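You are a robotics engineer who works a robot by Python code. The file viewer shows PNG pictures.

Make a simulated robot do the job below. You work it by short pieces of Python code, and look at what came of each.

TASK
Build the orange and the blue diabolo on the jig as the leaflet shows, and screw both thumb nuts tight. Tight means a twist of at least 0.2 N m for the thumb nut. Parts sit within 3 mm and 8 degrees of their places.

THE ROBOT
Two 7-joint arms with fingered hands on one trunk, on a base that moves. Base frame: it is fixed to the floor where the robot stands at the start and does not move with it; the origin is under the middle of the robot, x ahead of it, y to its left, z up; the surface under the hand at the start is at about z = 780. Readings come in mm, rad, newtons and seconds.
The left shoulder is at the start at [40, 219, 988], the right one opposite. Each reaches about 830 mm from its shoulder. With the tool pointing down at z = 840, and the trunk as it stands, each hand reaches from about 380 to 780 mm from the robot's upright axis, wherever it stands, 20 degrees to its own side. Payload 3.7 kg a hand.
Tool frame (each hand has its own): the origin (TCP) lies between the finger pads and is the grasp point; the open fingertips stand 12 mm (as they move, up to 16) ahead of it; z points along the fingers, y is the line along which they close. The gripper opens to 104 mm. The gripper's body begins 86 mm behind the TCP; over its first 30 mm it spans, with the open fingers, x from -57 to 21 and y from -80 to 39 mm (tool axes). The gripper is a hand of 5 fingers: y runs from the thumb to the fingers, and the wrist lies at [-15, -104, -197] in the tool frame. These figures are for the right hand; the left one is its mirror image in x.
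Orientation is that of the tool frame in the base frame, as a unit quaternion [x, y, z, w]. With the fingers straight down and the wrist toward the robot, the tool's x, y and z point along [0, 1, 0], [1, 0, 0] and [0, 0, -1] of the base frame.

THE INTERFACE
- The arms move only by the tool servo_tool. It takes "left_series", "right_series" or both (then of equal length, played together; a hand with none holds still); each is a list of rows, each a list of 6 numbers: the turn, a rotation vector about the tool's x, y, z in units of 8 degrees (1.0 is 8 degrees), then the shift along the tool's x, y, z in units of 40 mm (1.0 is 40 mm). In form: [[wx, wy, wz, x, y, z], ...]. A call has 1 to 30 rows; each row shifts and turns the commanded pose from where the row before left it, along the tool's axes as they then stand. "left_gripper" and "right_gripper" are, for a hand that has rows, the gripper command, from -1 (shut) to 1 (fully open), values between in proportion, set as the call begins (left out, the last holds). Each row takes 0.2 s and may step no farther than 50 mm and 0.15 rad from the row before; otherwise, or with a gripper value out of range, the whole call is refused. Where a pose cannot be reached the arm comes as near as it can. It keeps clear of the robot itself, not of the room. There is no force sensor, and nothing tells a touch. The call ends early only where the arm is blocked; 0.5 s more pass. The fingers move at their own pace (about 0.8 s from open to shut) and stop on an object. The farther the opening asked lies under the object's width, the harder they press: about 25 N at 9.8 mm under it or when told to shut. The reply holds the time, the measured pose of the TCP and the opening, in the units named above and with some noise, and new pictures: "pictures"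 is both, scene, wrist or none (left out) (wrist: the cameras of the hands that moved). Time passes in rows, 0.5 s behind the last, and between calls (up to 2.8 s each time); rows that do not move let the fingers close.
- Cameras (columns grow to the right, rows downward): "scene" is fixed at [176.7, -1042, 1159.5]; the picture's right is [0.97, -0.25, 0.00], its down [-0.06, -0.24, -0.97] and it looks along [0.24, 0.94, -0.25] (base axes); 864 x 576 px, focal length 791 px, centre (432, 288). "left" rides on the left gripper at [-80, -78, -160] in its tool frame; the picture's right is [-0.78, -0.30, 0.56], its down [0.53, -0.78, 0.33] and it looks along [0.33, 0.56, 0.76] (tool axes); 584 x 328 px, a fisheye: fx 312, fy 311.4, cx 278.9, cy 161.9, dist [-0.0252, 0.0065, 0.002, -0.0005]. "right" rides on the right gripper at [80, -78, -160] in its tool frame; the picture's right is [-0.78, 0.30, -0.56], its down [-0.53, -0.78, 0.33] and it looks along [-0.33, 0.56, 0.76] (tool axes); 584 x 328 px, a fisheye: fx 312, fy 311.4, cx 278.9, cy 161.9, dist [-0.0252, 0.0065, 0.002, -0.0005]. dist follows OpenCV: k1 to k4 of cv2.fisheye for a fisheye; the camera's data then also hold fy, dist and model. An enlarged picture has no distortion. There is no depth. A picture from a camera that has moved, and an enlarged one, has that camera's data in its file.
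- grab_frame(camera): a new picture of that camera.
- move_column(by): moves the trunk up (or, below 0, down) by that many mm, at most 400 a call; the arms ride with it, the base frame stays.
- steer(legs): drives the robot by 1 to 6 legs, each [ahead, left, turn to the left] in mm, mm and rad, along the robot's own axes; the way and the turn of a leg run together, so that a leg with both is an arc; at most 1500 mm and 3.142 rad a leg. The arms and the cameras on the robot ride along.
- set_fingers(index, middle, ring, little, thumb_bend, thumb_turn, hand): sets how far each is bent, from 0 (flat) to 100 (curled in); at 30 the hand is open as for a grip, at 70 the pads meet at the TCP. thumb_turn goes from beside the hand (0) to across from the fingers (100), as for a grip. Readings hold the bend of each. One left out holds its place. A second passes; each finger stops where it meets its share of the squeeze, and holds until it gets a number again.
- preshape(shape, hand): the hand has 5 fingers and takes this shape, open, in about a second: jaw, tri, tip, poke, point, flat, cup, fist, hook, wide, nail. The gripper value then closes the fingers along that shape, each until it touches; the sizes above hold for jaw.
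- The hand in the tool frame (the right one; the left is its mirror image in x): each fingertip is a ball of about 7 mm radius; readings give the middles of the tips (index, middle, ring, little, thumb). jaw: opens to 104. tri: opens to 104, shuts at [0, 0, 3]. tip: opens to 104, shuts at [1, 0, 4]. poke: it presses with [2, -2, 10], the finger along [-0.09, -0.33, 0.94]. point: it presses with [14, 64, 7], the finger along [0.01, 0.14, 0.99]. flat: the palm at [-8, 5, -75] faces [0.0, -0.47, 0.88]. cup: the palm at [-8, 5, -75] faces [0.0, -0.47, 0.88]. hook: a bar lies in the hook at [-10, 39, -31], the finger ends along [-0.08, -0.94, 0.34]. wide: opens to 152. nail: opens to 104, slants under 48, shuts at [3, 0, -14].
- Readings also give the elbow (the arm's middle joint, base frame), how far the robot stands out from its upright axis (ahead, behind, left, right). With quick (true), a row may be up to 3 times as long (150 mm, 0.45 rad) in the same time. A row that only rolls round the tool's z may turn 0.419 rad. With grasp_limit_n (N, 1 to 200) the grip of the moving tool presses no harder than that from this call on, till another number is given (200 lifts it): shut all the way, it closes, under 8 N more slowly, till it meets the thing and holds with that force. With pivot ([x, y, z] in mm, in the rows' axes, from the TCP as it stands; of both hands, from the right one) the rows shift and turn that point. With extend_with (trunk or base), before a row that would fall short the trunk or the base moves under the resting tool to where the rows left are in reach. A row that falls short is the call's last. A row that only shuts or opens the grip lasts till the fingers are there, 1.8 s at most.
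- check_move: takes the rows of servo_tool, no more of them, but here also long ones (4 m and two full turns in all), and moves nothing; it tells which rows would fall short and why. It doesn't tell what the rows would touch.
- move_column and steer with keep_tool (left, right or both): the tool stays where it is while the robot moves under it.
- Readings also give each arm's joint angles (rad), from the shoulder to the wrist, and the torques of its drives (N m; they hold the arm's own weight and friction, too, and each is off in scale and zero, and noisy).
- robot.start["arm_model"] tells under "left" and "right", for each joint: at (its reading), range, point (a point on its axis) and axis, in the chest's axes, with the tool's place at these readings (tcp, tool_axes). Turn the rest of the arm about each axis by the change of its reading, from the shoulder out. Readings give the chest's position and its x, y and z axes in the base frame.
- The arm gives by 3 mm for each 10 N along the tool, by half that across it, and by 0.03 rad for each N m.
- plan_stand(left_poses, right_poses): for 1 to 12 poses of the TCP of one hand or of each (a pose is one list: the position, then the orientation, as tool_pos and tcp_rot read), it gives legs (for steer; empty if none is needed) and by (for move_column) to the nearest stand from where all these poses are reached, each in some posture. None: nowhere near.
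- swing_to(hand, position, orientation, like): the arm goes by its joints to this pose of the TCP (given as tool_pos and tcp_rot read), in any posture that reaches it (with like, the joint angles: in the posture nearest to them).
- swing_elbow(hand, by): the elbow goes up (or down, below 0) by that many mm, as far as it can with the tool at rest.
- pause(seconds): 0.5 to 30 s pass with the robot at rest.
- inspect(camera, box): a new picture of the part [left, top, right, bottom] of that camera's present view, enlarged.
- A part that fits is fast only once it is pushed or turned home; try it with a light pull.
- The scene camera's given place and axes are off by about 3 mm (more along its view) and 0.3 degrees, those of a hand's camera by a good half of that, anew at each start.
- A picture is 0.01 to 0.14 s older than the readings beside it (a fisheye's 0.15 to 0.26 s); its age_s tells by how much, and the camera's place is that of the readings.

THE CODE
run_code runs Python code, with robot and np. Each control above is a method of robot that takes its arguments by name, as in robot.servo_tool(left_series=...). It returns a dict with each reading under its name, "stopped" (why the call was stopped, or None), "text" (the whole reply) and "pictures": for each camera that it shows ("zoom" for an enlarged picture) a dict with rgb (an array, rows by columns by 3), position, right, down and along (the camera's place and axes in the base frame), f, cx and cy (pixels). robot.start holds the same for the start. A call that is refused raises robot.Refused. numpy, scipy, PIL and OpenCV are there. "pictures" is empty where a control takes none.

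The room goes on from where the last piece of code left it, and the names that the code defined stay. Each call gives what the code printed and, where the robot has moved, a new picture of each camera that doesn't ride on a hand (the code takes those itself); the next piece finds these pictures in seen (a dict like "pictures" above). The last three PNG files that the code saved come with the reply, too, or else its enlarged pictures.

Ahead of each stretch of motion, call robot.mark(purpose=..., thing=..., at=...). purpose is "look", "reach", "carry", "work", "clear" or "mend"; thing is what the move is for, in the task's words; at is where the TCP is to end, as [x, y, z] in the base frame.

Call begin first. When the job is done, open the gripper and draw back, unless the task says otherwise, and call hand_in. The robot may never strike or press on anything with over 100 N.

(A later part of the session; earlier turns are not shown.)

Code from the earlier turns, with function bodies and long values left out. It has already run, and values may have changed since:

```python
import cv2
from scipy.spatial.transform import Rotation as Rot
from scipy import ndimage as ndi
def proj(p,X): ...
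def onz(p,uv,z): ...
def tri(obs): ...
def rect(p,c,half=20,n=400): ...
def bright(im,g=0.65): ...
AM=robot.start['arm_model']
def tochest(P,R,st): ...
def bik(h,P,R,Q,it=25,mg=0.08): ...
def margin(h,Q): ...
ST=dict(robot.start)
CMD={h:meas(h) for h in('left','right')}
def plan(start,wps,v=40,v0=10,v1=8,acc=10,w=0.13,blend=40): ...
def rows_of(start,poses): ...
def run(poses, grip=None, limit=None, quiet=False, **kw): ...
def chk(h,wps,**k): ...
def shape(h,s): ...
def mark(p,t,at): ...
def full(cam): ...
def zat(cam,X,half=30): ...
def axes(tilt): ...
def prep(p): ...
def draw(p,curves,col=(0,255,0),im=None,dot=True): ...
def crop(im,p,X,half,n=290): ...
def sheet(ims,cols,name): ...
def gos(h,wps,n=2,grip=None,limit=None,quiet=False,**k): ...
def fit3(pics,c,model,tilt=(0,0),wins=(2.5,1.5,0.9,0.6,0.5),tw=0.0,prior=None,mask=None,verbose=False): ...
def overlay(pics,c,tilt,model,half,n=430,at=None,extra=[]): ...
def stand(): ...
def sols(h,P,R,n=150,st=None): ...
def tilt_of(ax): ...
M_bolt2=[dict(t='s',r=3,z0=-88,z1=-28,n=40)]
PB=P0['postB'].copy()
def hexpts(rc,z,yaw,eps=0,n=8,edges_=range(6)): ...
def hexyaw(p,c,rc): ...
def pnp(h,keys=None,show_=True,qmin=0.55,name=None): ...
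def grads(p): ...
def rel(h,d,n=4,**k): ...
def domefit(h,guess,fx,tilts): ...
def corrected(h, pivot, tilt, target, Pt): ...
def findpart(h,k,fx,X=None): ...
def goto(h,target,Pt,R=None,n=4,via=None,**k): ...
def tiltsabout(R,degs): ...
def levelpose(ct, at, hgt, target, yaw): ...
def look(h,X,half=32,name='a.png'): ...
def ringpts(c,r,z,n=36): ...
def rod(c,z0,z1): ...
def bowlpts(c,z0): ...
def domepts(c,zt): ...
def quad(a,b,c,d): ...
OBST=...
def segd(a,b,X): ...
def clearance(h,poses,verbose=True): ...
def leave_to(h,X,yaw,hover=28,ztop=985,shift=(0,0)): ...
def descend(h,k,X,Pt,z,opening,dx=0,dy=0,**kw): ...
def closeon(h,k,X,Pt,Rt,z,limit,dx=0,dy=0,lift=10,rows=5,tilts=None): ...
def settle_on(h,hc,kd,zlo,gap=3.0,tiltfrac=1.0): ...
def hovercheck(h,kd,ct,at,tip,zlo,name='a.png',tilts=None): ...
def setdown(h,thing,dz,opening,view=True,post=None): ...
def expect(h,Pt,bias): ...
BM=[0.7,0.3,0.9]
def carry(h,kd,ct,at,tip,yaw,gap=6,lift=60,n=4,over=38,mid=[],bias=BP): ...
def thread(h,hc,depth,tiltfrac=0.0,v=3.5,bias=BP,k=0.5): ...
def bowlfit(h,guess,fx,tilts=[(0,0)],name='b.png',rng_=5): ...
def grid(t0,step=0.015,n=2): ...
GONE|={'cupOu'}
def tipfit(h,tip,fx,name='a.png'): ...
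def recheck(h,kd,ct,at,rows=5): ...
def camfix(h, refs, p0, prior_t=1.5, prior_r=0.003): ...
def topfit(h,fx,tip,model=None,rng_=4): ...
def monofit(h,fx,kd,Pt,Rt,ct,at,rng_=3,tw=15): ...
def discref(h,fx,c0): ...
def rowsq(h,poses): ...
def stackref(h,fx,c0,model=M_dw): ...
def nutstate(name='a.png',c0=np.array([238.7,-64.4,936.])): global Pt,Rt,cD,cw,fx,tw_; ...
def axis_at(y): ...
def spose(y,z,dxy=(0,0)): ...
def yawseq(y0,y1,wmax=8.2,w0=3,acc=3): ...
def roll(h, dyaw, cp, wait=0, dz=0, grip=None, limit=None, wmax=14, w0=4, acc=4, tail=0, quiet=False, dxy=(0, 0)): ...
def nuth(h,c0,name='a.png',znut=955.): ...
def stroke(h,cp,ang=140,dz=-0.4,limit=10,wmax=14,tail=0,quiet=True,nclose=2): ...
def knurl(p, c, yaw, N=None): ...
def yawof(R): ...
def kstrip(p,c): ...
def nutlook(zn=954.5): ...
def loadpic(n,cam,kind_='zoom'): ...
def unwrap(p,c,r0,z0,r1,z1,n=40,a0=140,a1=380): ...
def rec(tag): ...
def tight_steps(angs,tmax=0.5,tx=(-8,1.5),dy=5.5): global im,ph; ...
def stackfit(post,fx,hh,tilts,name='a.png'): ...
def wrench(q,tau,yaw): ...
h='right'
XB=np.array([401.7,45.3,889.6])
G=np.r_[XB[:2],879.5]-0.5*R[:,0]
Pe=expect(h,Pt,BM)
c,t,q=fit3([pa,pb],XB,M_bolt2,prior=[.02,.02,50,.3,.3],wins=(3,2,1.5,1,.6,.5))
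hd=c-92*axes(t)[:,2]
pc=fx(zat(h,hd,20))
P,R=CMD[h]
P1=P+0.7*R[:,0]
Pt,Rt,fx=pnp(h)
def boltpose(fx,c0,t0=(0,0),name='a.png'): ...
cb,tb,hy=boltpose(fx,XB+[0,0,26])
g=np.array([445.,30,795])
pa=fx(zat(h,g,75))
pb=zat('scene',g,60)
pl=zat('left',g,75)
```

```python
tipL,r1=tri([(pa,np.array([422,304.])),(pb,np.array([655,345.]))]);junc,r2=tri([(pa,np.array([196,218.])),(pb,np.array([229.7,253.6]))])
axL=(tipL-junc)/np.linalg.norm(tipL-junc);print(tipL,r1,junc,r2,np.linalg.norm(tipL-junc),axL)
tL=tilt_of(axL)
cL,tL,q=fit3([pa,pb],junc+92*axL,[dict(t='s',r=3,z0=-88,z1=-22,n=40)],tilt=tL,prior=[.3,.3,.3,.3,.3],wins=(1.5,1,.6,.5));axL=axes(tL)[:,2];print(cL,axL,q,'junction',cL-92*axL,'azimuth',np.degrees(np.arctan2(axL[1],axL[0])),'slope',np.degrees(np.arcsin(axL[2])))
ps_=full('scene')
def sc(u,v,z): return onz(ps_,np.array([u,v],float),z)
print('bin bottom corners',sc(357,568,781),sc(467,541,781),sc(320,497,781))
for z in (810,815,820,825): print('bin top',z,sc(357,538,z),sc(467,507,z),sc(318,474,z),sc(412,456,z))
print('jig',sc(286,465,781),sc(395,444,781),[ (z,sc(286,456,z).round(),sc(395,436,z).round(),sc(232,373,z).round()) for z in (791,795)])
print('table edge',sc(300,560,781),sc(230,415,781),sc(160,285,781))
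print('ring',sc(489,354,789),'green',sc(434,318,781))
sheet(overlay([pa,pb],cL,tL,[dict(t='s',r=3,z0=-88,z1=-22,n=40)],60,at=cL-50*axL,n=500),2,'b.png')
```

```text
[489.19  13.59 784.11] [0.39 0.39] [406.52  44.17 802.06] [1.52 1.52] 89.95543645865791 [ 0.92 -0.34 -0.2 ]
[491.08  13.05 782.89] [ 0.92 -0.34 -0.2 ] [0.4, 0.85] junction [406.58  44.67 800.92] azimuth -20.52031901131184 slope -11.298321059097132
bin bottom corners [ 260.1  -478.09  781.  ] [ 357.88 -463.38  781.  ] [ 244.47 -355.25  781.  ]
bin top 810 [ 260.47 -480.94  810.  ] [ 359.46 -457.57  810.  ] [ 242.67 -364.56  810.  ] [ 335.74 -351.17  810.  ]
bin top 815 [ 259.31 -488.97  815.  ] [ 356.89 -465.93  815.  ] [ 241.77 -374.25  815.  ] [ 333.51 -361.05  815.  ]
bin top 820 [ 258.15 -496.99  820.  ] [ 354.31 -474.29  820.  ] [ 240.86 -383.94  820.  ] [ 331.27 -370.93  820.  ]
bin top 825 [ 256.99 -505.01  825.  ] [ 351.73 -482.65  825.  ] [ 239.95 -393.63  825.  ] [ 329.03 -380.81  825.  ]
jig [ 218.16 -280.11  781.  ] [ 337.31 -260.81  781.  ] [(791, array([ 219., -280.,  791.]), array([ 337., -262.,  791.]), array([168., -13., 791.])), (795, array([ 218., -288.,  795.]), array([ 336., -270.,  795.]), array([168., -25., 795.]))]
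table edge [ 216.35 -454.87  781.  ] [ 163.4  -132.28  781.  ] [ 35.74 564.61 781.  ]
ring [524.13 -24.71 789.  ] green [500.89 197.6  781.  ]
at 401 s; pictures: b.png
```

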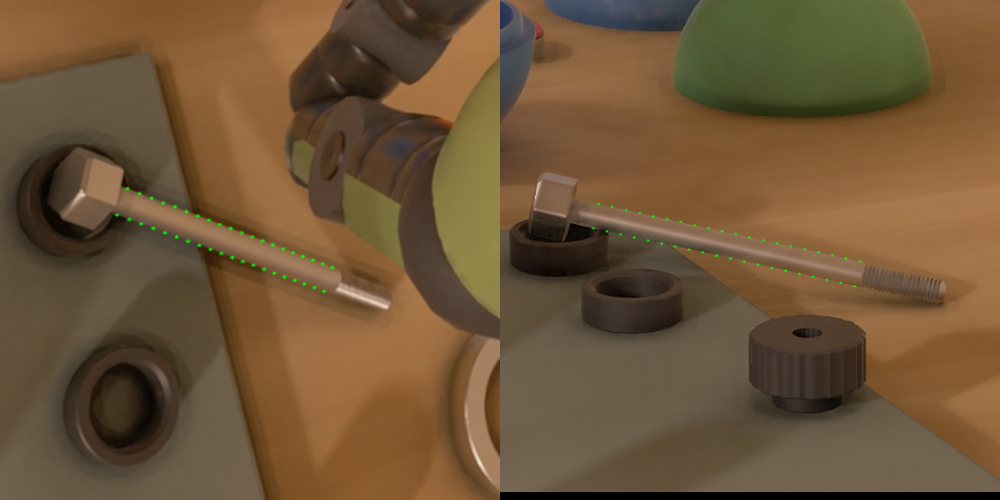

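```python
JB=np.array([406.58,44.67,800.95]);s_g=44
Gb=JB+s_g*axL
xt=-axL;yt=np.cross([0,0,-1.],xt);yt/=np.linalg.norm(yt);Rp=np.c_[xt,yt,np.cross(xt,yt)];print(Rp,yawof(Rp),Gb)
def Rh(phi): f=np.radians(phi);return np.array([[0,0,-1.],[-np.sin(f),np.cos(f),0],[np.cos(f),np.sin(f),0]]).T
def boxpts(cs,z,n=8): return np.vstack([np.c_[np.linspace(cs[i],cs[(i+1)%len(cs)],n),np.full(n,z)] for i in range(len(cs))])
OBST['bin']=boxpts(np.array([[260,-480],[358,-462],[337,-350],[243,-360.]]),813)
OBST['jig']=boxpts(np.array([[219,-280],[337,-262],[290,5],[168,-13.]]),792,12)
OBST['table']=np.array([[x,y,781.] for y in range(-560,300,30) for x in np.arange(0,400,30)+(163.4-(y+132)*0.164)])
Pg=Gb-2.5*Rp[:,2]
for phi in (-20,0,15,30,45,60):
    Rf=Rh(phi);Pf=np.r_[PB[:2],856+s_g]-2.5*Rf[:,2]
    Rm=Rot.from_rotvec(Rot.from_matrix(Rf@Rp.T).as_rotvec()*0.5).as_matrix()@Rp
    wps=[(Pg-30*Rp[:,2],Rp,10),(Pg,Rp,1),(Pg+[0,0,70],Rp,20),(np.array([440,-110,950.]),Rm,50),(np.array([360,-215,955.]),Rf,40),(Pf+[0,0,35],Rf,10),(Pf,Rf)]
    ps=plan(CMD[h],wps,v=50,v0=50,v1=50,w=0.2);r=robot.check_move(right_series=rows_of(CMD[h],ps[:30]));print(phi,len(ps),r['text'][:200].split('right fingertips')[0])
    clearance(h,ps)
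```

```text
[[-0.92  0.35 -0.18]
 [ 0.34  0.94  0.07]
 [ 0.2   0.   -0.98]] 69.47968098868817 [446.99  29.55 792.33]
-20 16 right hand would fall short: row 14, 15, 16 (row 14: joint 4 at its end (1 is at the shoulder); short by 15.0 mm and 0.017 rad; the last pose is in reach with the trunk moved by 100.0 mm; with extend_
clearance [(('cam', 'bowlO'), 6), (('stalk', 'bowlO'), 15), (('fore', 'bowlO'), 21), (('base', 'bowlO'), 29)] elbow [   6. -532.  969.] q [ 1.46  1.24 -1.92  2.49 -0.48 -1.25  0.15]
0 16 right hand would fall short: row 15, 16 (row 15: joint 4 at its end (1 is at the shoulder); short by 21.0 mm and 0.0 rad; the last pose is in reach with the trunk moved by 100.0 mm; with extend_with t
clearance [(('fore', 'bowlO'), 21), (('cam', 'bowlO'), 29), (('elbow', 'bowlO'), 38), (('stalk', 'bowlO'), 38)] elbow [ -90. -555.  978.] q [ 0.87  1.55 -1.26  2.49 -0.74 -0.47  0.43]
15 16 every row is in reach

clearance [(('fore', 'bowlO'), 21), (('cam', 'bowlO'), 37), (('elbow', 'bowlO'), 38), (('stalk', 'bowlO'), 46)] elbow [-127. -547.  914.] q [-0.44  1.32  0.23  2.42  2.67 -0.15 -2.98]
30 17 every row is in reach

clearance [(('fore', 'bowlO'), 21), (('cam', 'table'), 29), (('cam', 'bin'), 34), (('stalk', 'table'), 38)] elbow [-110. -542.  895.] q [-0.19  1.27  0.08  2.21  2.71 -0.59 -2.98]
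45 17 every row is in reach

clearance [(('cam', 'table'), 15), (('cam', 'bin'), 17), (('fore', 'bowlO'), 21), (('stalk', 'table'), 24)] elbow [ -71. -535.  883.] q [ 0.2   1.22 -0.22  1.98  2.74 -0.97 -2.98]
60 18 every row is in reach

clearance [(('cam', 'bin'), -12), (('stalk', 'bin'), -3), (('cam', 'table'), 18), (('fore', 'bowlO'), 21)] elbow [ -21. -513.  858.] q [ 0.49  1.07 -0.39  1.75  2.68 -1.35 -2.91]
at 401 s; pictures: scene
```

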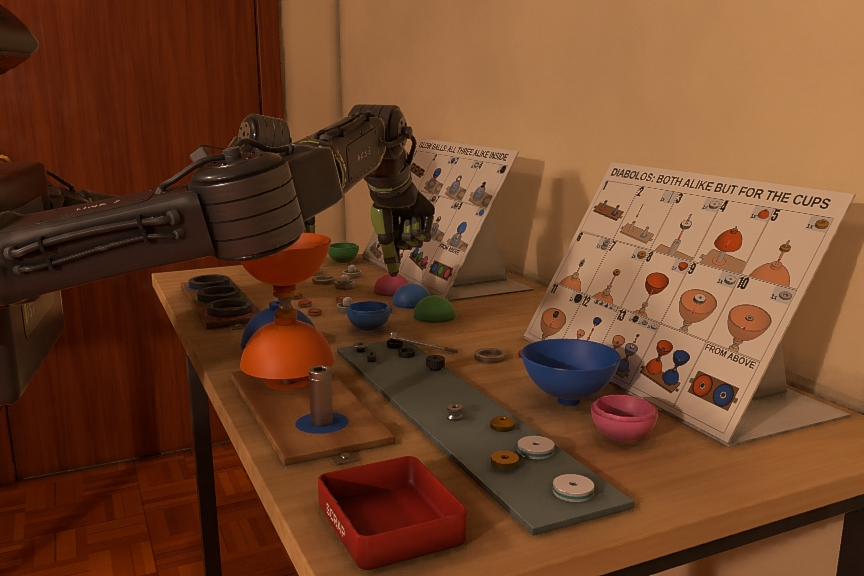

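```python
def headedges(J,ax,u,rho,p):
    # visible edges of the hex head; ax from head to tip, u a unit vector across it, rho the turn of the corners about ax from u
    v=np.cross(ax,u);out=[];s=np.linspace(0.12,0.88,8)[:,None];C=p['position']
    cs=[8.08*(np.cos(np.radians(rho+60*k))*u+np.sin(np.radians(rho+60*k))*v) for k in range(7)]
    vis=[((cs[k]+cs[k+1])@(C-J-(cs[k]+cs[k+1])/2))>0 for k in range(6)];topv=ax@(C-J)>0
    for k in range(6):
        if vis[k] or vis[k-1]: out.append(J+cs[k]-9*ax*s)
        if vis[k] or topv: out.append(J+cs[k]*(1-s)+cs[k+1]*s)
        if vis[k] or not topv: out.append(J-9*ax+cs[k]*(1-s)+cs[k+1]*s)
    return np.vstack(out)
def headfit(pics,J,ax,u,ds=np.arange(-3,3.1,0.5),rhos=np.arange(0,60,1.5)):
    G=[]
    for p in pics:
        g=prep(p);gm=np.sqrt(sum(cv2.Sobel(g[...,i],cv2.CV_32F,1,0)**2+cv2.Sobel(g[...,i],cv2.CV_32F,0,1)**2 for i in range(3)));G.append(np.minimum(ndi.gaussian_filter(gm,1.5),30))
    best=[]
    for d in ds:
        for r in rhos:
            sc_=0
            for p,gm in zip(pics,G):
                uv=proj(p,headedges(J+d*ax,ax,u,r,p))-0.5;sc_+=ndi.map_coordinates(gm,[uv[:,1],uv[:,0]],order=1).mean()
            best.append((sc_,d,r))
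    s,d,r=max(best);return J+d*ax,r,s,[crop(draw(p,[headedges(J+d*ax,ax,u,r,p)]),p,J-4*ax,14,450) for p in pics]
p1=fx(zat(h,JB-4*axL,16));p2=zat('scene',JB-4*axL,16)
J2,rho,s,ims=headfit([p1,p2],JB,axL,Rp[:,2]);print(J2,rho,s);sheet([bright(i) for i in ims],2,'a.png')
# a corner's direction in the tool frame, and its azimuth with the level hand at phi
cor=np.cos(np.radians(rho))*Rp[:,2]+np.sin(np.radians(rho))*np.cross(axL,Rp[:,2]);w=Rh(0)@(Rp.T@cor);az=np.degrees(np.arctan2(w[1],w[0]));print('corner azimuth at phi 0',az,'-> phi',(10.2-az)%60)
for phi in (0,15,30,45):
    Rf=Rh(phi);Pf=np.r_[PB[:2],856+s_g]-2.5*Rf[:,2];Q,E=sols(h,Pf,Rf,n=200) if False else (None,None)
    st=stand();p,r=tochest(Pf,Rf,st);Q,e,pts=bik(h,np.tile(p,(300,1)),np.tile(r,(300,1,1)),np.random.default_rng(0).uniform(np.array(AM[h]['range'])[:,0],np.array(AM[h]['range'])[:,1],(300,7)),it=50,mg=0.03)
    ok=(e<0.005)&(Q[:,1]>0.2);Q=Q[ok];E=pts[ok,3]+[st[0],st[1],987+st[3]];print('phi',phi)
    for sg in (1,-1):
        last=-1e9
        for i in np.argsort(E[:,2]):
            if np.sign(Q[i,5])==sg and E[i,2]-last>60 and E[i,1]<-380: last=E[i,2];print('   ',Q[i],E[i].round(),'m %.2f'%margin(h,Q[i:i+1])[0])
```

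```text
[404.74  45.36 801.34] 22.5 56.83526
corner azimuth at phi 0 22.500000000000004 -> phi 47.699999999999996
phi 0
phi 15
    [-0.05  0.48  0.35  2.42 -1.57  1.02  1.04] [-109. -391.  710.] m 0.10
    [-0.19  0.84  0.25  2.42 -1.43  0.62  1.  ] [-134. -478.  781.] m 0.10
    [-0.29  1.08  0.21  2.42 -1.23  0.36  0.86] [-136. -520.  844.] m 0.10
    [-0.41  1.29  0.22  2.42 -0.66  0.17  0.34] [-129. -544.  905.] m 0.10
    [-0.88  1.49  0.57  2.42  0.79  0.19 -1.06] [-113. -555.  967.] m 0.10
    [-0.17  1.76 -0.27  2.42  1.3   0.43 -1.51] [ -85. -550. 1040.] m 0.10
    [-0.46  2.25 -0.24  2.42  1.55  0.96 -1.63] [ -10. -488. 1155.] m 0.10
    [-0.06  0.51  0.34  2.42  1.58 -0.99 -2.1 ] [-112. -398.  714.] m 0.10
    [-0.21  0.9   0.24  2.42  1.75 -0.56 -2.16] [-136. -489.  795.] m 0.10
    [-0.37  1.23  0.21  2.42  2.2  -0.22 -2.54] [-132. -538.  886.] m 0.10
    [-0.59  1.43  0.33  2.42 -2.76 -0.14  2.47] [-119. -553.  946.] m 0.10
    [ 0.04  1.68 -0.42  2.42 -1.94 -0.34  1.71] [ -96. -554. 1015.] m 0.10
    [-0.48  2.3  -0.25  2.42 -1.57 -1.02  1.51] [  -0. -477. 1165.] m 0.10
phi 30
    [ 0.1   0.47  0.37  2.21 -1.28  1.3   0.87] [ -68. -387.  712.] m 0.30
    [-0.06  0.87  0.22  2.21 -0.99  0.89  0.66] [-106. -483.  786.] m 0.30
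    [-0.17  1.23  0.1   2.21 -0.51  0.61  0.23] [-112. -538.  884.] m 0.30
    [-0.23  1.46  0.02  2.21 -0.04  0.54 -0.21] [-102. -553.  950.] m 0.30
    [-0.35  1.77 -0.05  2.21  0.59  0.64 -0.78] [ -74. -549. 1039.] m 0.30
    [-0.42  2.02 -0.13  2.21  0.92  0.82 -1.08] [ -40. -525. 1104.] m 0.30
    [-0.55  2.4  -0.26  2.21  1.23  1.19 -1.31] [  22. -456. 1176.] m 0.17
    [ 0.1   0.45  0.38  2.21  1.85 -1.32 -2.27] [ -65. -382.  709.] m 0.30
    [-0.04  0.82  0.23  2.21  2.11 -0.93 -2.45] [-103. -473.  775.] m 0.30
    [-0.14  1.12  0.13  2.21  2.45 -0.68 -2.75] [-113. -525.  852.] m 0.25
    [-0.32  1.62  0.01  2.21 -2.83 -0.57  2.61] [ -90. -555.  998.] m 0.03
    [-0.5   2.28 -0.22  2.21 -1.99 -1.07  1.88] [   2. -482. 1157.] m 0.29
phi 45
    [ 0.23  0.56  0.27  1.98 -1.05  1.46  0.73] [ -34. -411.  734.] m 0.53
    [ 0.15  0.92  0.05  1.98 -0.75  1.15  0.47] [ -65. -491.  803.] m 0.53
    [ 0.17  1.16 -0.14  1.98 -0.49  1.    0.24] [ -72. -527.  864.] m 0.53
    [ 0.39  1.36 -0.5   1.98 -0.21  0.92 -0.03] [ -69. -546.  925.] m 0.53
    [ 1.71  1.45 -1.98  1.98  0.11  0.91 -0.32] [ -56. -551.  989.] m 0.53
    [-0.7   1.88  0.28  1.98  0.43  0.98 -0.61] [ -33. -539. 1054.] m 0.45
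    [-0.67  2.49 -0.22  1.98  1.02  1.43 -1.14] [  57. -433. 1173.] m 0.07
    [ 0.26  0.47  0.32  1.98  2.04 -1.55 -2.37] [ -23. -389.  724.] m 0.46
    [ 0.16  0.85  0.1   1.98  2.33 -1.21 -2.61] [ -61. -478.  787.] m 0.39
    [ 0.17  1.15 -0.13  1.98  2.65 -1.   -2.9 ] [ -72. -527.  863.] m 0.10
    [-0.83  1.79  0.47  1.98 -2.83 -0.94  2.64] [ -43. -545. 1029.] m 0.03
    [-0.63  2.02  0.1   1.98 -2.54 -1.06  2.37] [ -15. -523. 1091.] m 0.32
    [-0.65  2.41 -0.17  1.98 -2.18 -1.35  2.05] [  43. -453. 1163.] m 0.16
at 401 s; pictures: a.png
```

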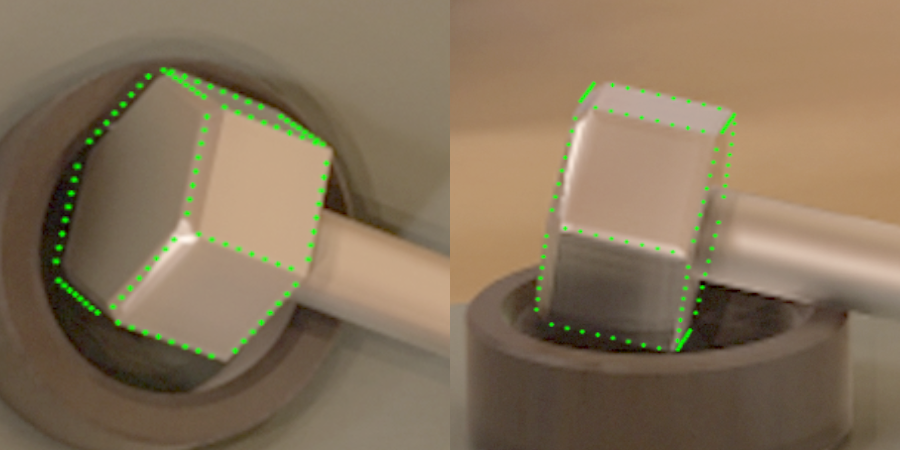

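```python
for al in (-9,9):
    R_=Rp@Rot.from_euler('x',al,degrees=True).as_matrix();w=Rh(0)@(R_.T@cor);az=np.degrees(np.arctan2(w[1],w[0]));print(al,'phi',(10.2-az)%60,'y_tool',R_[:,1])
    if abs((10.2-az)%60-39)<3: Rg=R_
Pg=Gb-2.5*Rg[:,2]
wps=[(Pg-55*Rg[:,2],Rg,20),(Pg-24*Rg[:,2],Rg)]
ps=plan(CMD[h],wps,v=22,v0=6,v1=4,acc=6,w=0.1);print(len(ps),chk(h,wps+[(Pg,Rg)])[:40]);cl=clearance(h,ps+[(Pg,Rg)]);print(Pg)
```

```text
-9 phi 56.699999999999996 y_tool [0.37 0.91 0.15]
9 phi 38.7 y_tool [ 0.32  0.94 -0.15]
9 right hand would fall short: row 5 (row 
clearance [(('fore', 'bowlO'), -28), (('elbow', 'bowlO'), -26), (('upper', 'bowlO'), -11), (('fore', 'boltO'), 31)] elbow [ 191. -145.  994.] q [ 1.58 -0.23 -1.43  0.13  1.93 -1.41 -0.83]
[447.58  29.74 794.75]
at 401 s; pictures: scene
```

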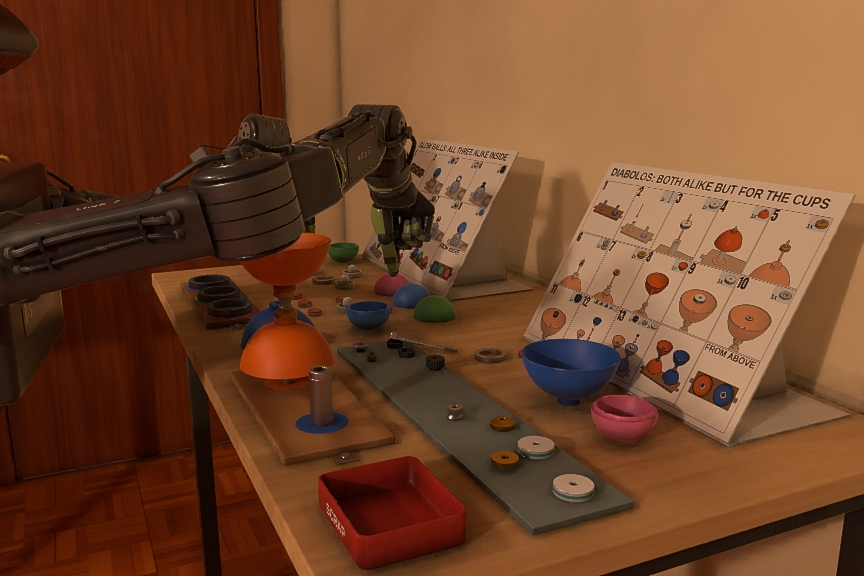

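```python
for al,be in ((0,0),(0,-4),(0,-8),(-4,0),(-4,-4),(-20,-4)):
    R_=Rp@Rot.from_euler('y',be,degrees=True).as_matrix()@Rot.from_euler('x',al,degrees=True).as_matrix();P_=Gb-2.5*R_[:,2]
    wps=[(P_-55*R_[:,2],R_,20),(P_-24*R_[:,2],R_),(P_,R_)]
    print(al,be,'x_tool',R_[:,0],'wrist',(P_+R_@[-15,-104,-197]).round(),chk(h,wps)[:30]);clearance(h,plan(CMD[h],wps,v=22,v0=6,v1=4,acc=6,w=0.1))
```

```text
0 0 x_tool [-0.92  0.34  0.2 ] wrist [461. -87. 985.] every row is in reach
right fi
clearance [(('fore', 'bowlO'), 19), (('elbow', 'bowlO'), 31), (('upper', 'bowlO'), 46), (('cam', 'bowlO'), 59)] elbow [ 204. -229.  974.] q [ 1.51  0.03 -1.4   0.62  1.94 -1.21 -0.66]
0 -4 x_tool [-0.93  0.35  0.13] wrist [448. -82. 988.] every row is in reach
right fi
clearance [(('fore', 'bowlO'), 24), (('cam', 'bowlO'), 49), (('elbow', 'bowlO'), 55), (('stalk', 'bowlO'), 58)] elbow [ 204. -245.  975.] q [ 1.52  0.09 -1.42  0.75  1.89 -1.15 -0.6 ]
0 -8 x_tool [-0.93  0.35  0.06] wrist [435. -77. 991.] every row is in reach
right fi
clearance [(('fore', 'bowlO'), 24), (('cam', 'bowlO'), 40), (('stalk', 'bowlO'), 49), (('elbow', 'bowlO'), 70)] elbow [ 204. -258.  977.] q [ 1.52  0.13 -1.45  0.86  1.84 -1.08 -0.55]
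-4 0 x_tool [-0.92  0.34  0.2 ] wrist [455. -99. 977.] every row is in reach
right fi
clearance [(('fore', 'bowlO'), 34), (('cam', 'bowlO'), 52), (('elbow', 'bowlO'), 59), (('stalk', 'bowlO'), 61)] elbow [ 203. -251.  965.] q [ 1.48  0.1  -1.37  0.73  1.95 -1.15 -0.64]
-4 -4 x_tool [-0.93  0.35  0.13] wrist [442. -94. 981.] every row is in reach
right fi
clearance [(('fore', 'bowlO'), 34), (('cam', 'bowlO'), 43), (('stalk', 'bowlO'), 52), (('fore', 'postB'), 67)] elbow [ 203. -264.  966.] q [ 1.49  0.14 -1.4   0.84  1.89 -1.08 -0.59]
-20 -4 x_tool [-0.93  0.35  0.13] wrist [ 421. -138.  941.] every row is in reach
right fi
clearance [(('cam', 'bowlO'), 16), (('stalk', 'bowlO'), 25), (('fore', 'postB'), 38), (('fore', 'bowlO'), 54)] elbow [ 188. -317.  925.] q [ 1.34  0.31 -1.29  1.07  1.94 -0.85 -0.66]
at 401 s; pictures: scene
```

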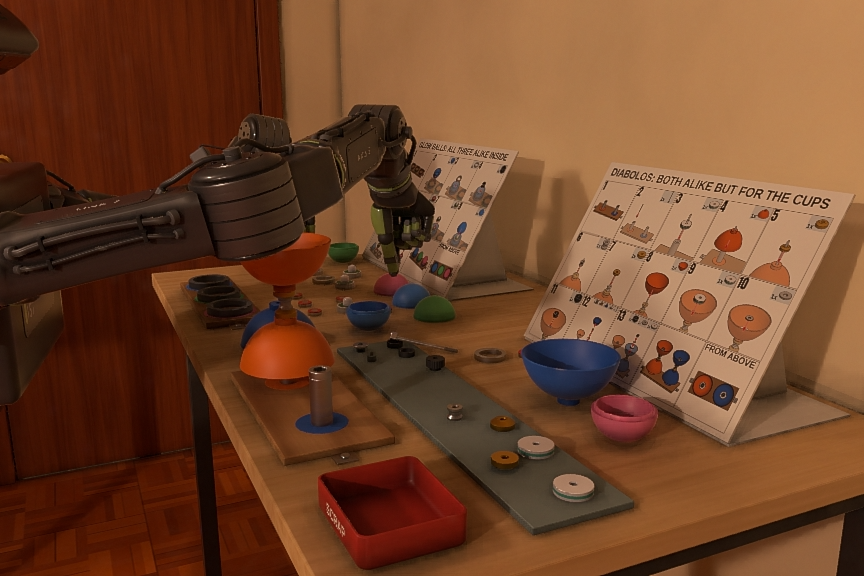

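```python
Rg=Rp@Rot.from_euler('x',-1,degrees=True).as_matrix();Pg=Gb-2.5*Rg[:,2]
mark('mend','bolt',Pg)
shape(h,'tri')
gos(h,[(Pg-62*Rg[:,2],Rg,10),(Pg-45*Rg[:,2],Rg)],n=2,grip=18,v=20,v0=6,v1=5,acc=6,w=0.1)
clearance(h,[CMD[h]]);clearance(h,plan(CMD[h],[(Pg,Rg)],v=10))
Pt,Rt,fx=pnp(h)
def lyingfit(fx,name='a.png'):
    pa=fx(zat(h,Gb,55));pb=zat('scene',Gb,50);m=[dict(t='s',r=3,z0=-88,z1=-22,n=40)]
    c,t,q=fit3([pa,pb],cL,m,tilt=tL,prior=[.3,.3,.3,.3,.3],wins=(2,1.5,1,.6,.5));a=axes(t)[:,2]
    G=c+((Gb-c)@a)*a;print('grip point',G,q,'in tool',Rt.T@(G-Pt),'axis in tool',Rt.T@a,ST[h+'_fingertips'])
    sheet(overlay([pa,pb],c,t,m,55,at=G,n=600),2,name);return G
G=lyingfit(fx)
```

```text
right tri 97.8 [33.0, 34.0, 97.0, 99.0, 32.0, 97.0] [[7.1, 52.5, 4.8], [-9.4, 53.0, 4.8], [-25.5, -5.9, -59.0], [-36.5, -8.0, -65.0], [-0.3, -57.2, 3.6]]
right t 405.0 pos [455.9  24.1 838.5] err [ 0.49 -1.41 -0.4 ] rot err deg [-0.07 -0.14 -0.33] yaw 69.0 w 17.8 q [1.578, 0.023, -1.339, 0.565, 1.93, -1.283, -0.654] elb [202.8, -229.0, 993.2] chest z 987.9
clearance [(('fore', 'bowlO'), 25), (('elbow', 'bowlO'), 37), (('upper', 'bowlO'), 52), (('cam', 'bowlO'), 70)] elbow [ 204. -220.  995.] q [ 1.58  0.01 -1.34  0.53  1.94 -1.29 -0.68]
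clearance [(('fore', 'bowlO'), 23), (('elbow', 'bowlO'), 40), (('upper', 'bowlO'), 55), (('cam', 'bowlO'), 57)] elbow [ 204. -235.  969.] q [ 1.49  0.05 -1.36  0.65  1.91 -1.21 -0.65]
pnp ['wash1', 'cupBd'] true TCP [455.72  24.59 839.76] -cmd [ 0.31 -0.92  0.86] sd [0.28 0.47 1.07] rot [ 0.03  0.08 -0.05] res 0.015374153044078298
grip point [447.04  29.7  792.27] [0.57, 0.89] in tool [ 0.49  0.88 48.54] axis in tool [-1.  0. -0.] [[7.8, 15.9, 4.4], [-8.9, 15.6, 4.1], [-24.8, -7.1, -56.3], [-36.1, -7.8, -63.0], [0.1, -17.2, 3.3]]
at 405 s; pictures: scene, a.png
```

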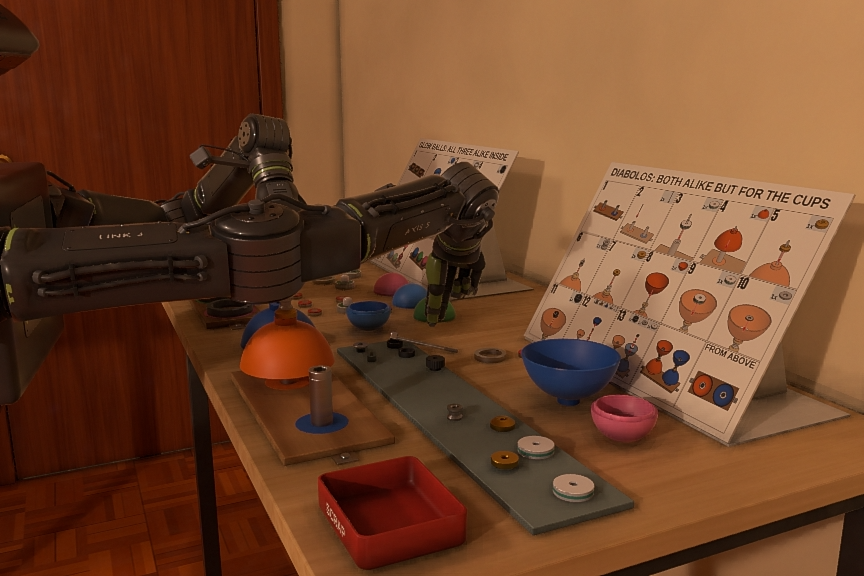

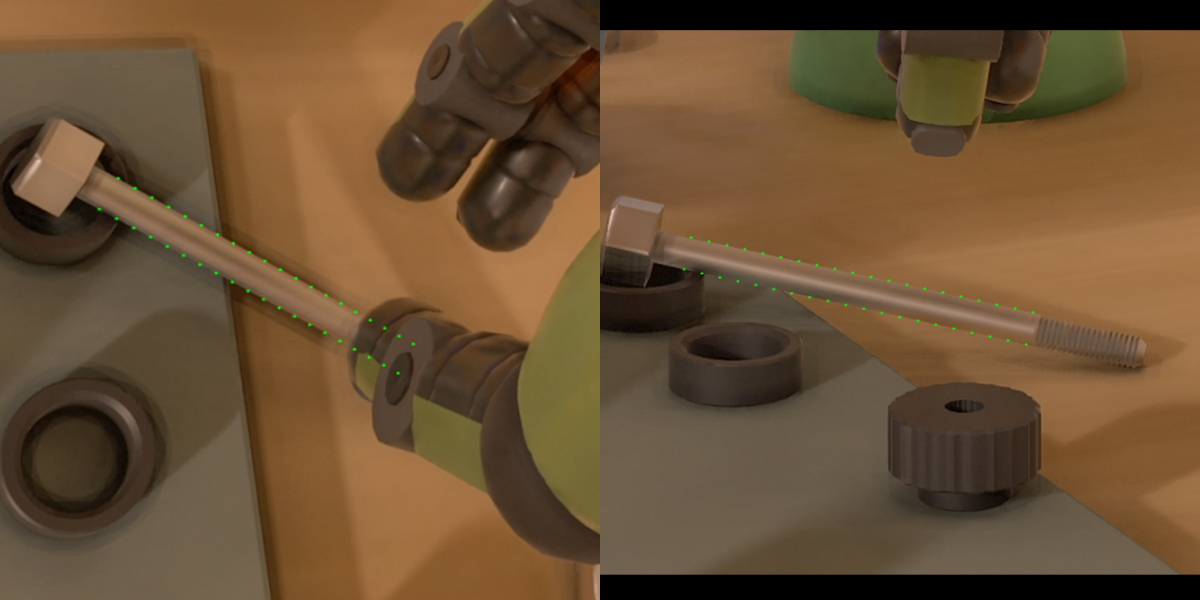

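```python
P,R=CMD[h];Pn=G-Rt@np.array([0,-0.3,2.4])-(Pt-P)*0.7-0.3*np.array(BM)
gos(h,[(Pn-18*R[:,2],R,8),(Pn,R)],n=3,v=10,v0=4,v1=3,acc=3)
Pt,Rt,fx=pnp(h);G=lyingfit(fx);clearance(h,[CMD[h]])
```

```text
right t 407.2 pos [447.5  28.4 800.5] err [ 0.36 -1.93  6.75] rot err deg [-0.09 -0.12 -0.58] yaw 68.7 w 18.7 q [1.522, 0.063, -1.407, 0.668, 1.951, -1.19, -0.632] elb [203.0, -238.4, 975.3] chest z 987.6
pnp ['wash1'] true TCP [447.39  29.82 798.83] -cmd [ 0.25 -0.51  5.07] sd [0.34 0.86 1.86] rot [ 0.    0.01 -0.03] res 0.008194366395080976
grip point [446.97  29.48 792.36] [0.82, 0.57] in tool [-0.98 -0.56  6.39] axis in tool [-1.    0.01  0.  ] [[7.8, 15.9, 4.4], [-8.9, 15.6, 4.1], [-25.5, -7.3, -55.3], [-36.0, -8.3, -61.6], [0.2, -16.7, 3.2]]
clearance [(('fore', 'bowlO'), 22), (('elbow', 'bowlO'), 48), (('cam', 'bowlO'), 57), (('upper', 'bowlO'), 63)] elbow [ 204. -234.  972.] q [ 1.51  0.05 -1.4   0.64  1.96 -1.19 -0.66]
at 407 s; pictures: scene, a.png
```

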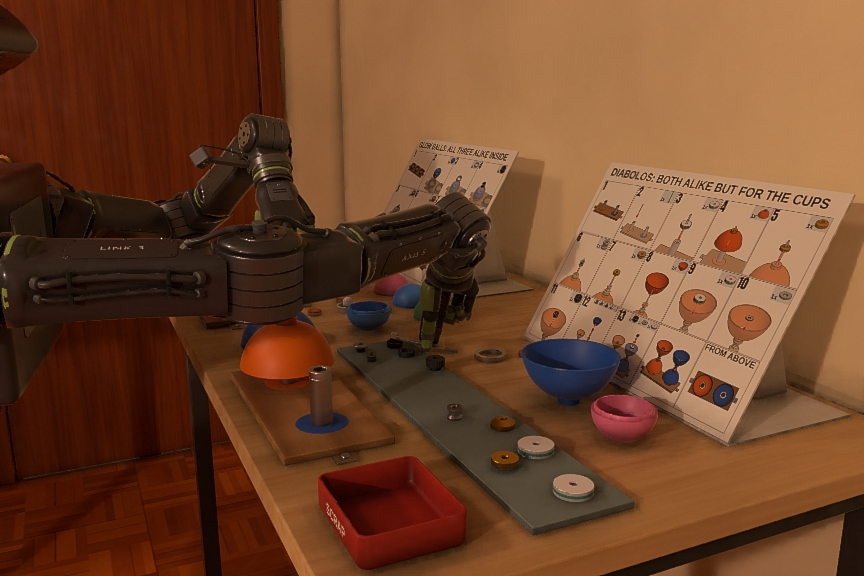

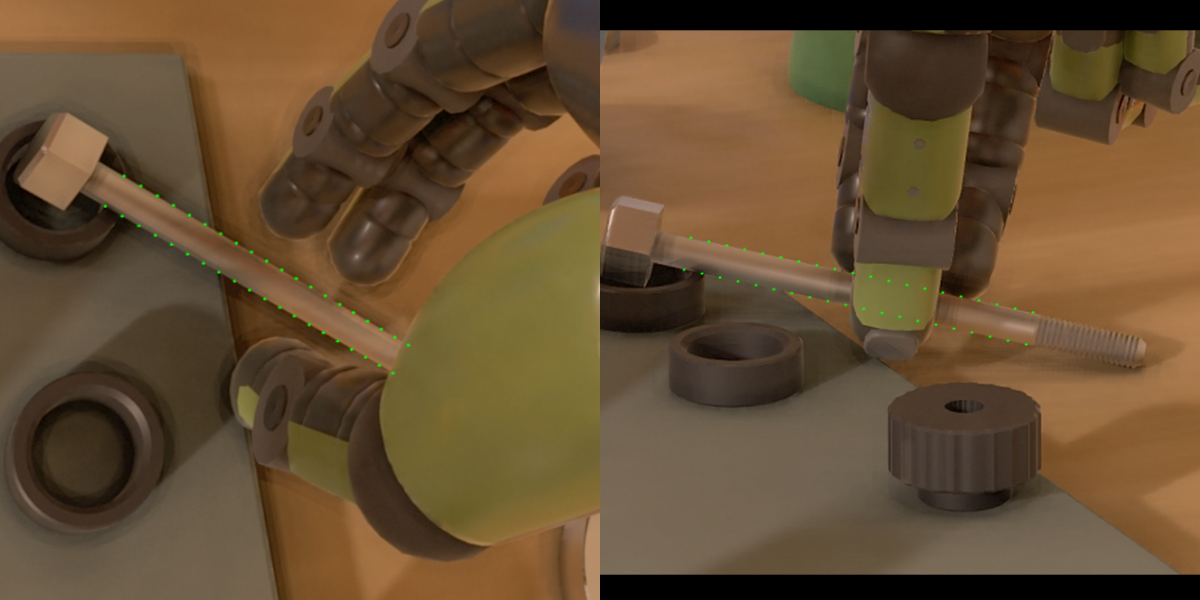

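```python
pa=fx(zat(h,Gb,55));im=crop(pa['rgb'],pa,G,55,600)
g=prep(pa)
# mat edge: search a line at z=789 by its colour step
best=[]
for x0 in np.arange(425,450,0.25):
    for sl in np.arange(-0.24,-0.1,0.01):
        yy=np.r_[np.linspace(-22,-2,15),np.linspace(48,68,15)];A_=np.c_[x0+sl*(yy-14)-0.8,yy,np.full(30,789.)];B_=A_+[1.6,0,0]
        f=lambda X:np.array([ndi.map_coordinates(pa['rgb'][...,i].astype(float),(proj(pa,X)-.5).T[::-1],order=1) for i in range(3)])
        a,b=f(A_),f(B_);best.append((((b[0]/b[2].clip(1))-(a[0]/a[2].clip(1))).mean(),x0,sl))
print(max(best));_,x0,sl=max(best)
nrm=np.array([1,-sl,0]);nrm/=np.linalg.norm(nrm)
for d in (0,4,6,8,10):
    for yth in (-16.7,-13.5,-10):
        T=Gb+d*axL+Rg@[0,yth,0.5];print(d,yth,'thumb from edge %.1f'%((T-[x0,14,0])@nrm),'z %.1f'%T[2],end=' | ')
    print('middle z at equator %.1f'%(Gb+(d+9)*axL)[2])
yy=np.linspace(-25,70,30);sheet([bright(draw(pa,[np.c_[x0+sl*(yy-14),yy,np.full(30,789.)]]))],1,'a.png')
```

```text
(np.float64(14.71091479876383), np.float64(436.25), np.float64(-0.17999999999999994))
0 -16.7 thumb from edge 4.7 z 791.6 | 0 -13.5 thumb from edge 6.3 z 791.6 | 0 -10 thumb from edge 8.1 z 791.7 | middle z at equator 790.6
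4 -16.7 thumb from edge 8.0 z 790.8 | 4 -13.5 thumb from edge 9.7 z 790.8 | 4 -10 thumb from edge 11.5 z 790.9 | middle z at equator 789.8
6 -16.7 thumb from edge 9.7 z 790.4 | 6 -13.5 thumb from edge 11.4 z 790.4 | 6 -10 thumb from edge 13.2 z 790.5 | middle z at equator 789.4
8 -16.7 thumb from edge 11.4 z 790.0 | 8 -13.5 thumb from edge 13.1 z 790.0 | 8 -10 thumb from edge 14.8 z 790.1 | middle z at equator 789.0
10 -16.7 thumb from edge 13.1 z 789.6 | 10 -13.5 thumb from edge 14.7 z 789.6 | 10 -10 thumb from edge 16.5 z 789.7 | middle z at equator 788.6
at 407 s; pictures: a.png
```

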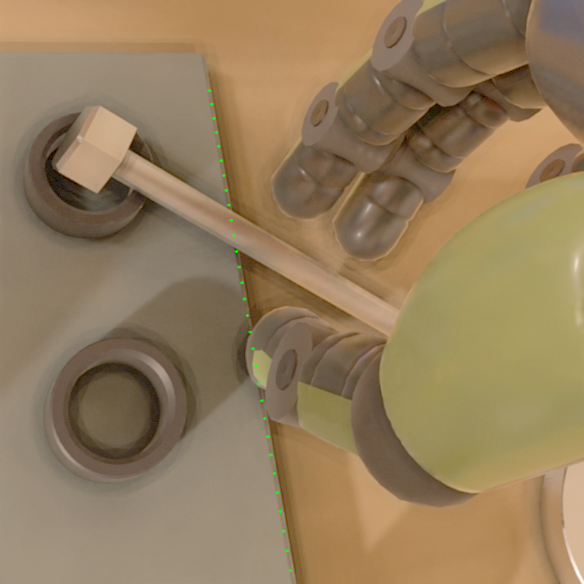

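```python
P,R=CMD[h];Gb=Gb+6*axL
Pn=Gb-R@np.array([0,-0.3,2.7])-np.array([0.4,-0.5,0.8])
ps=[(P+[0,0,7],R),(Pn+[-1,0,8],R),(Pn+[0,0,6],R),(Pn+[0,0,2.5],R),(Pn,R)]
run({h:ps+[ps[-1]]*2},{h:12})
Pt,Rt,fx=pnp(h);G=lyingfit(fx);clearance(h,[CMD[h]])
```

```text
right t 408.7 pos [452.8  26.8 793.9] err [ 0.12 -1.23  0.89] rot err deg [-0.19 -0.1  -0.45] yaw 68.8 w 13.3 q [1.513, 0.037, -1.393, 0.606, 1.95, -1.204, -0.672] elb [202.2, -231.9, 969.9] chest z 987.5
pnp ['wash1'] true TCP [453.12  28.45 794.24] -cmd [0.43 0.42 1.23] sd [0.4  0.89 1.84] rot [-0.    0.02 -0.04] res 0.012210224997005525
grip point [452.54  27.66 791.05] [0.69, 0.64] in tool [-0.37 -1.    3.16] axis in tool [-1.    0.01  0.  ] [[7.9, 13.6, 3.7], [-7.7, 13.3, 3.9], [-25.1, -6.8, -56.6], [-36.0, -8.3, -61.6], [0.7, -13.6, 3.4]]
clearance [(('fore', 'bowlO'), 20), (('elbow', 'bowlO'), 41), (('upper', 'bowlO'), 56), (('cam', 'bowlO'), 62)] elbow [ 204. -227.  972.] q [ 1.51  0.03 -1.39  0.58  1.95 -1.21 -0.69]
at 409 s; pictures: scene, a.png
```

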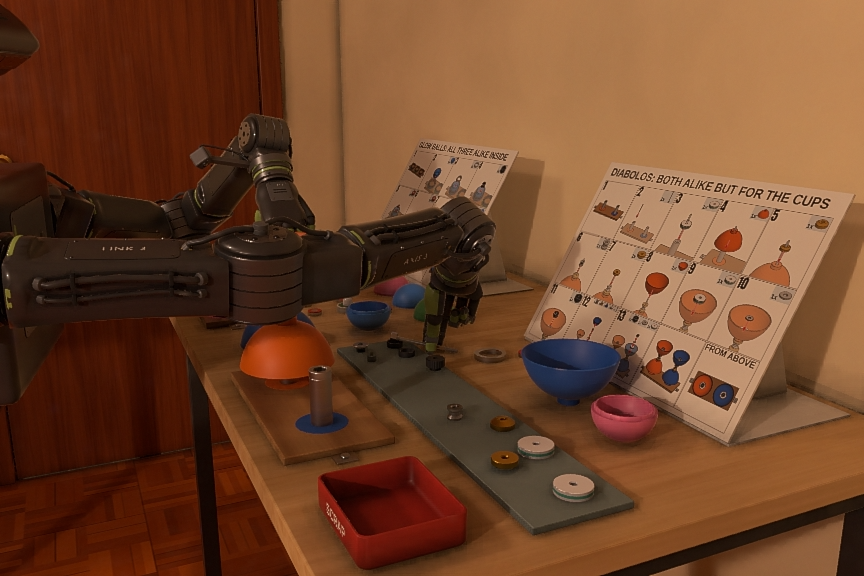

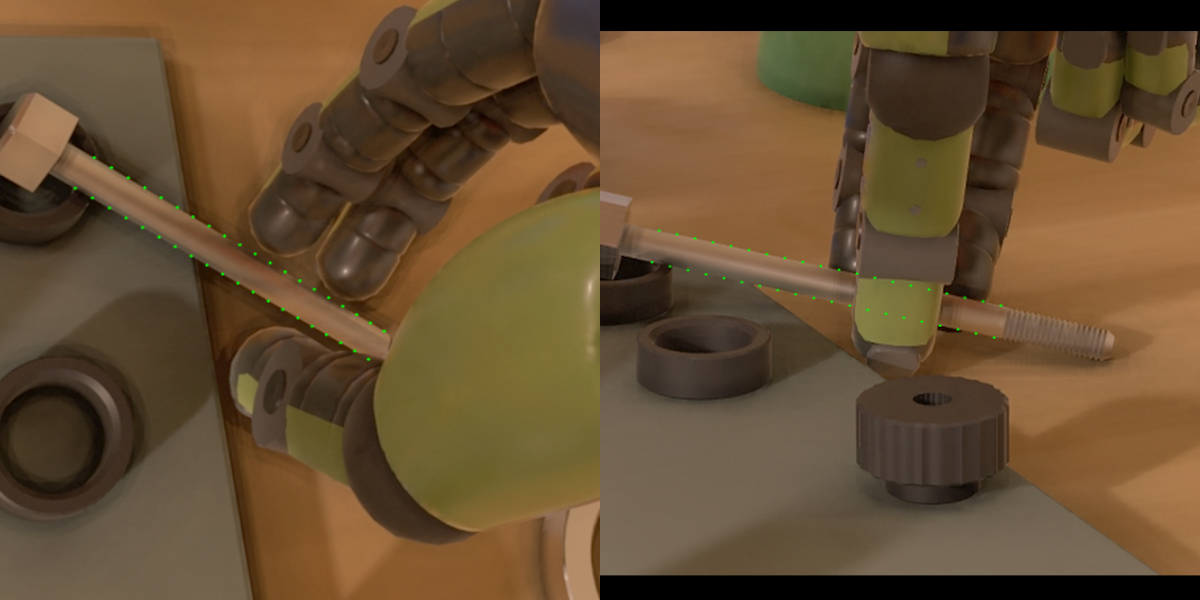

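```python
P,R=CMD[h];Pn=P+R@[0,-0.6,0.7]
run({h:[(Pn,R)]*4},{h:0},7)
Pt,Rt,fx=pnp(h);G=lyingfit(fx)
```

```text
right t 410.4 pos [452.5  26.6 793.5] err [ 0.15 -0.93  1.19] rot err deg [-0.08 -0.12 -0.46] yaw 68.8 w 2.8 q [1.511, 0.045, -1.393, 0.623, 1.948, -1.199, -0.665] elb [204.1, -235.6, 972.3] chest z 987.5
pnp ['wash1'] true TCP [451.8   28.25 794.37] -cmd [-0.55  0.72  2.06] sd [0.39 0.89 1.84] rot [-0.    0.01 -0.03] res 0.008885645713952783
grip point [452.64  28.15 790.6 ] [0.17, 0.65] in tool [-1.53  0.14  3.54] axis in tool [-1.   -0.03  0.02] [[7.6, 8.0, 3.4], [-9.0, 7.2, 4.7], [-23.4, -7.1, -62.3], [-35.6, -7.9, -68.4], [-0.3, -9.1, 3.0]]
at 410 s; pictures: scene, a.png
```

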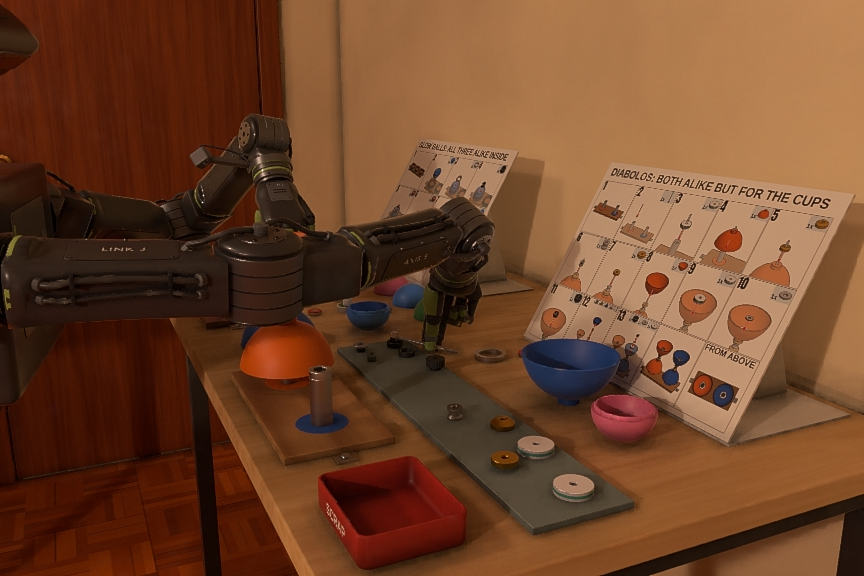

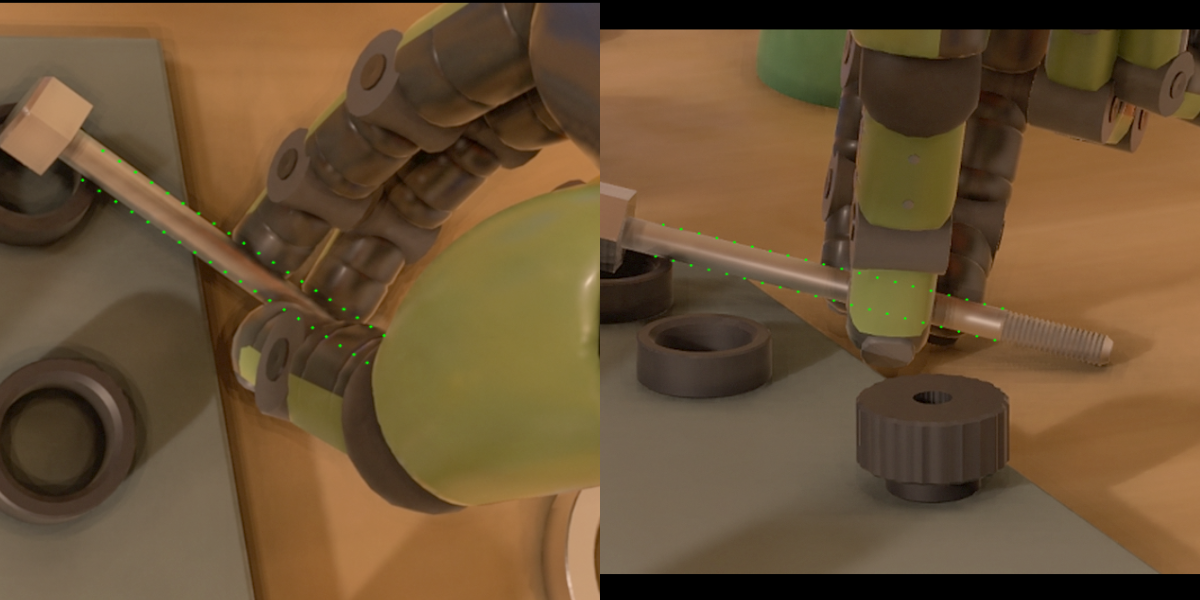

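```python
mark('carry','bolt',np.r_[PB[:2],912])
rel(h,[0,0,25],n=3,v=9,v0=4,v1=8,acc=3)
def heldbolt(Gt,axt,name='a.png',sG=52,wins=(4,3,2,1.5,1,.6,.5),zr=((-88,-52),(-28,-21))):
    # Gt: grip point on the shaft, axt: axis head->tip, both in the tool frame
    global Pt,Rt,fx
    Pt,Rt,fx=pnp(h);G=Pt+Rt@Gt;a=Rt@axt;J=G-sG*a
    pa=fx(zat(h,G-22*a,48));pb=zat('scene',G-8*a,56)
    m=[dict(t='s',r=3,z0=zr[0][0],z1=zr[0][1],n=36),dict(t='s',r=3,z0=zr[1][0],z1=zr[1][1],n=8,cam='scene'),dict(t='s',r=2.8,z0=-18,z1=-3,n=10,cam='scene')]
    best=None
    for dy in (-0.06,0,0.06):
        for dz in (-0.05,0,0.05):
            a2=Rt@(axt+[0,dy,dz]);a2/=np.linalg.norm(a2)
            c,t,q=fit3([pa,pb],G+(92-sG)*a2,m,tilt=tilt_of(a2),prior=[.1,.1,.1,.3,.3],wins=wins[2:])
            if best is None or sum(q)>sum(best[2]): best=(c,t,q)
    c,t,q=best;a=axes(t)[:,2];J=c+((J-c)@a)*a
    u=Rt[:,2]-(Rt[:,2]@a)*a;u/=np.linalg.norm(u)
    J,rho,s,ims=headfit([fx(zat(h,J-4*a,18)),zat('scene',J-4*a,18)],J,a,u,ds=np.arange(-4,4.1,0.5))
    cor=np.cos(np.radians(rho))*u+np.sin(np.radians(rho))*np.cross(a,u)
    print('junction',J,'axis',a,q,'rho',rho,'score %.0f'%s,'| in tool: junction',Rt.T@(J-Pt),'axis',Rt.T@a,'grip',Rt.T@(J+sG*a-Pt),ST[h+'_fingertips'])
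    sheet([bright(i) for i in overlay([pa,pb],c,t,m,55,at=G-12*a,n=450)+ims],4,name)
    return Rt.T@(J-Pt),Rt.T@a,Rt.T@cor
Jt,axt,cort=heldbolt(np.array([0,-0.5,3.3]),np.array([-1,-0.05,0.02]))
```

```text
right t 412.1 pos [451.2  26.9 816.5] err [-1.15 -0.63 -0.81] rot err deg [-0.19 -0.1  -0.45] yaw 68.8 w 2.8 q [1.546, 0.047, -1.377, 0.625, 1.944, -1.234, -0.642] elb [201.3, -235.5, 983.7] chest z 987.5
pnp ['wash1', 'cupBd'] true TCP [451.99  26.93 817.88] -cmd [-0.36 -0.6   0.57] sd [0.24 0.46 1.05] rot [ 0.02  0.1  -0.11] res 0.022348564553041683
junction [405.69  46.43 824.47] axis [ 0.89 -0.4  -0.2 ] [0.65, 0.81] rho 24.0 score 50 | in tool: junction [50.53  1.57  3.41] axis [-1.   -0.06  0.  ] grip [-1.39 -1.4   3.42] [[7.6, 8.0, 3.4], [-9.0, 7.2, 4.7], [-25.5, -4.7, -64.7], [-37.4, -4.6, -70.8], [-0.3, -9.1, 3.0]]
at 412 s; pictures: scene, a.png
```

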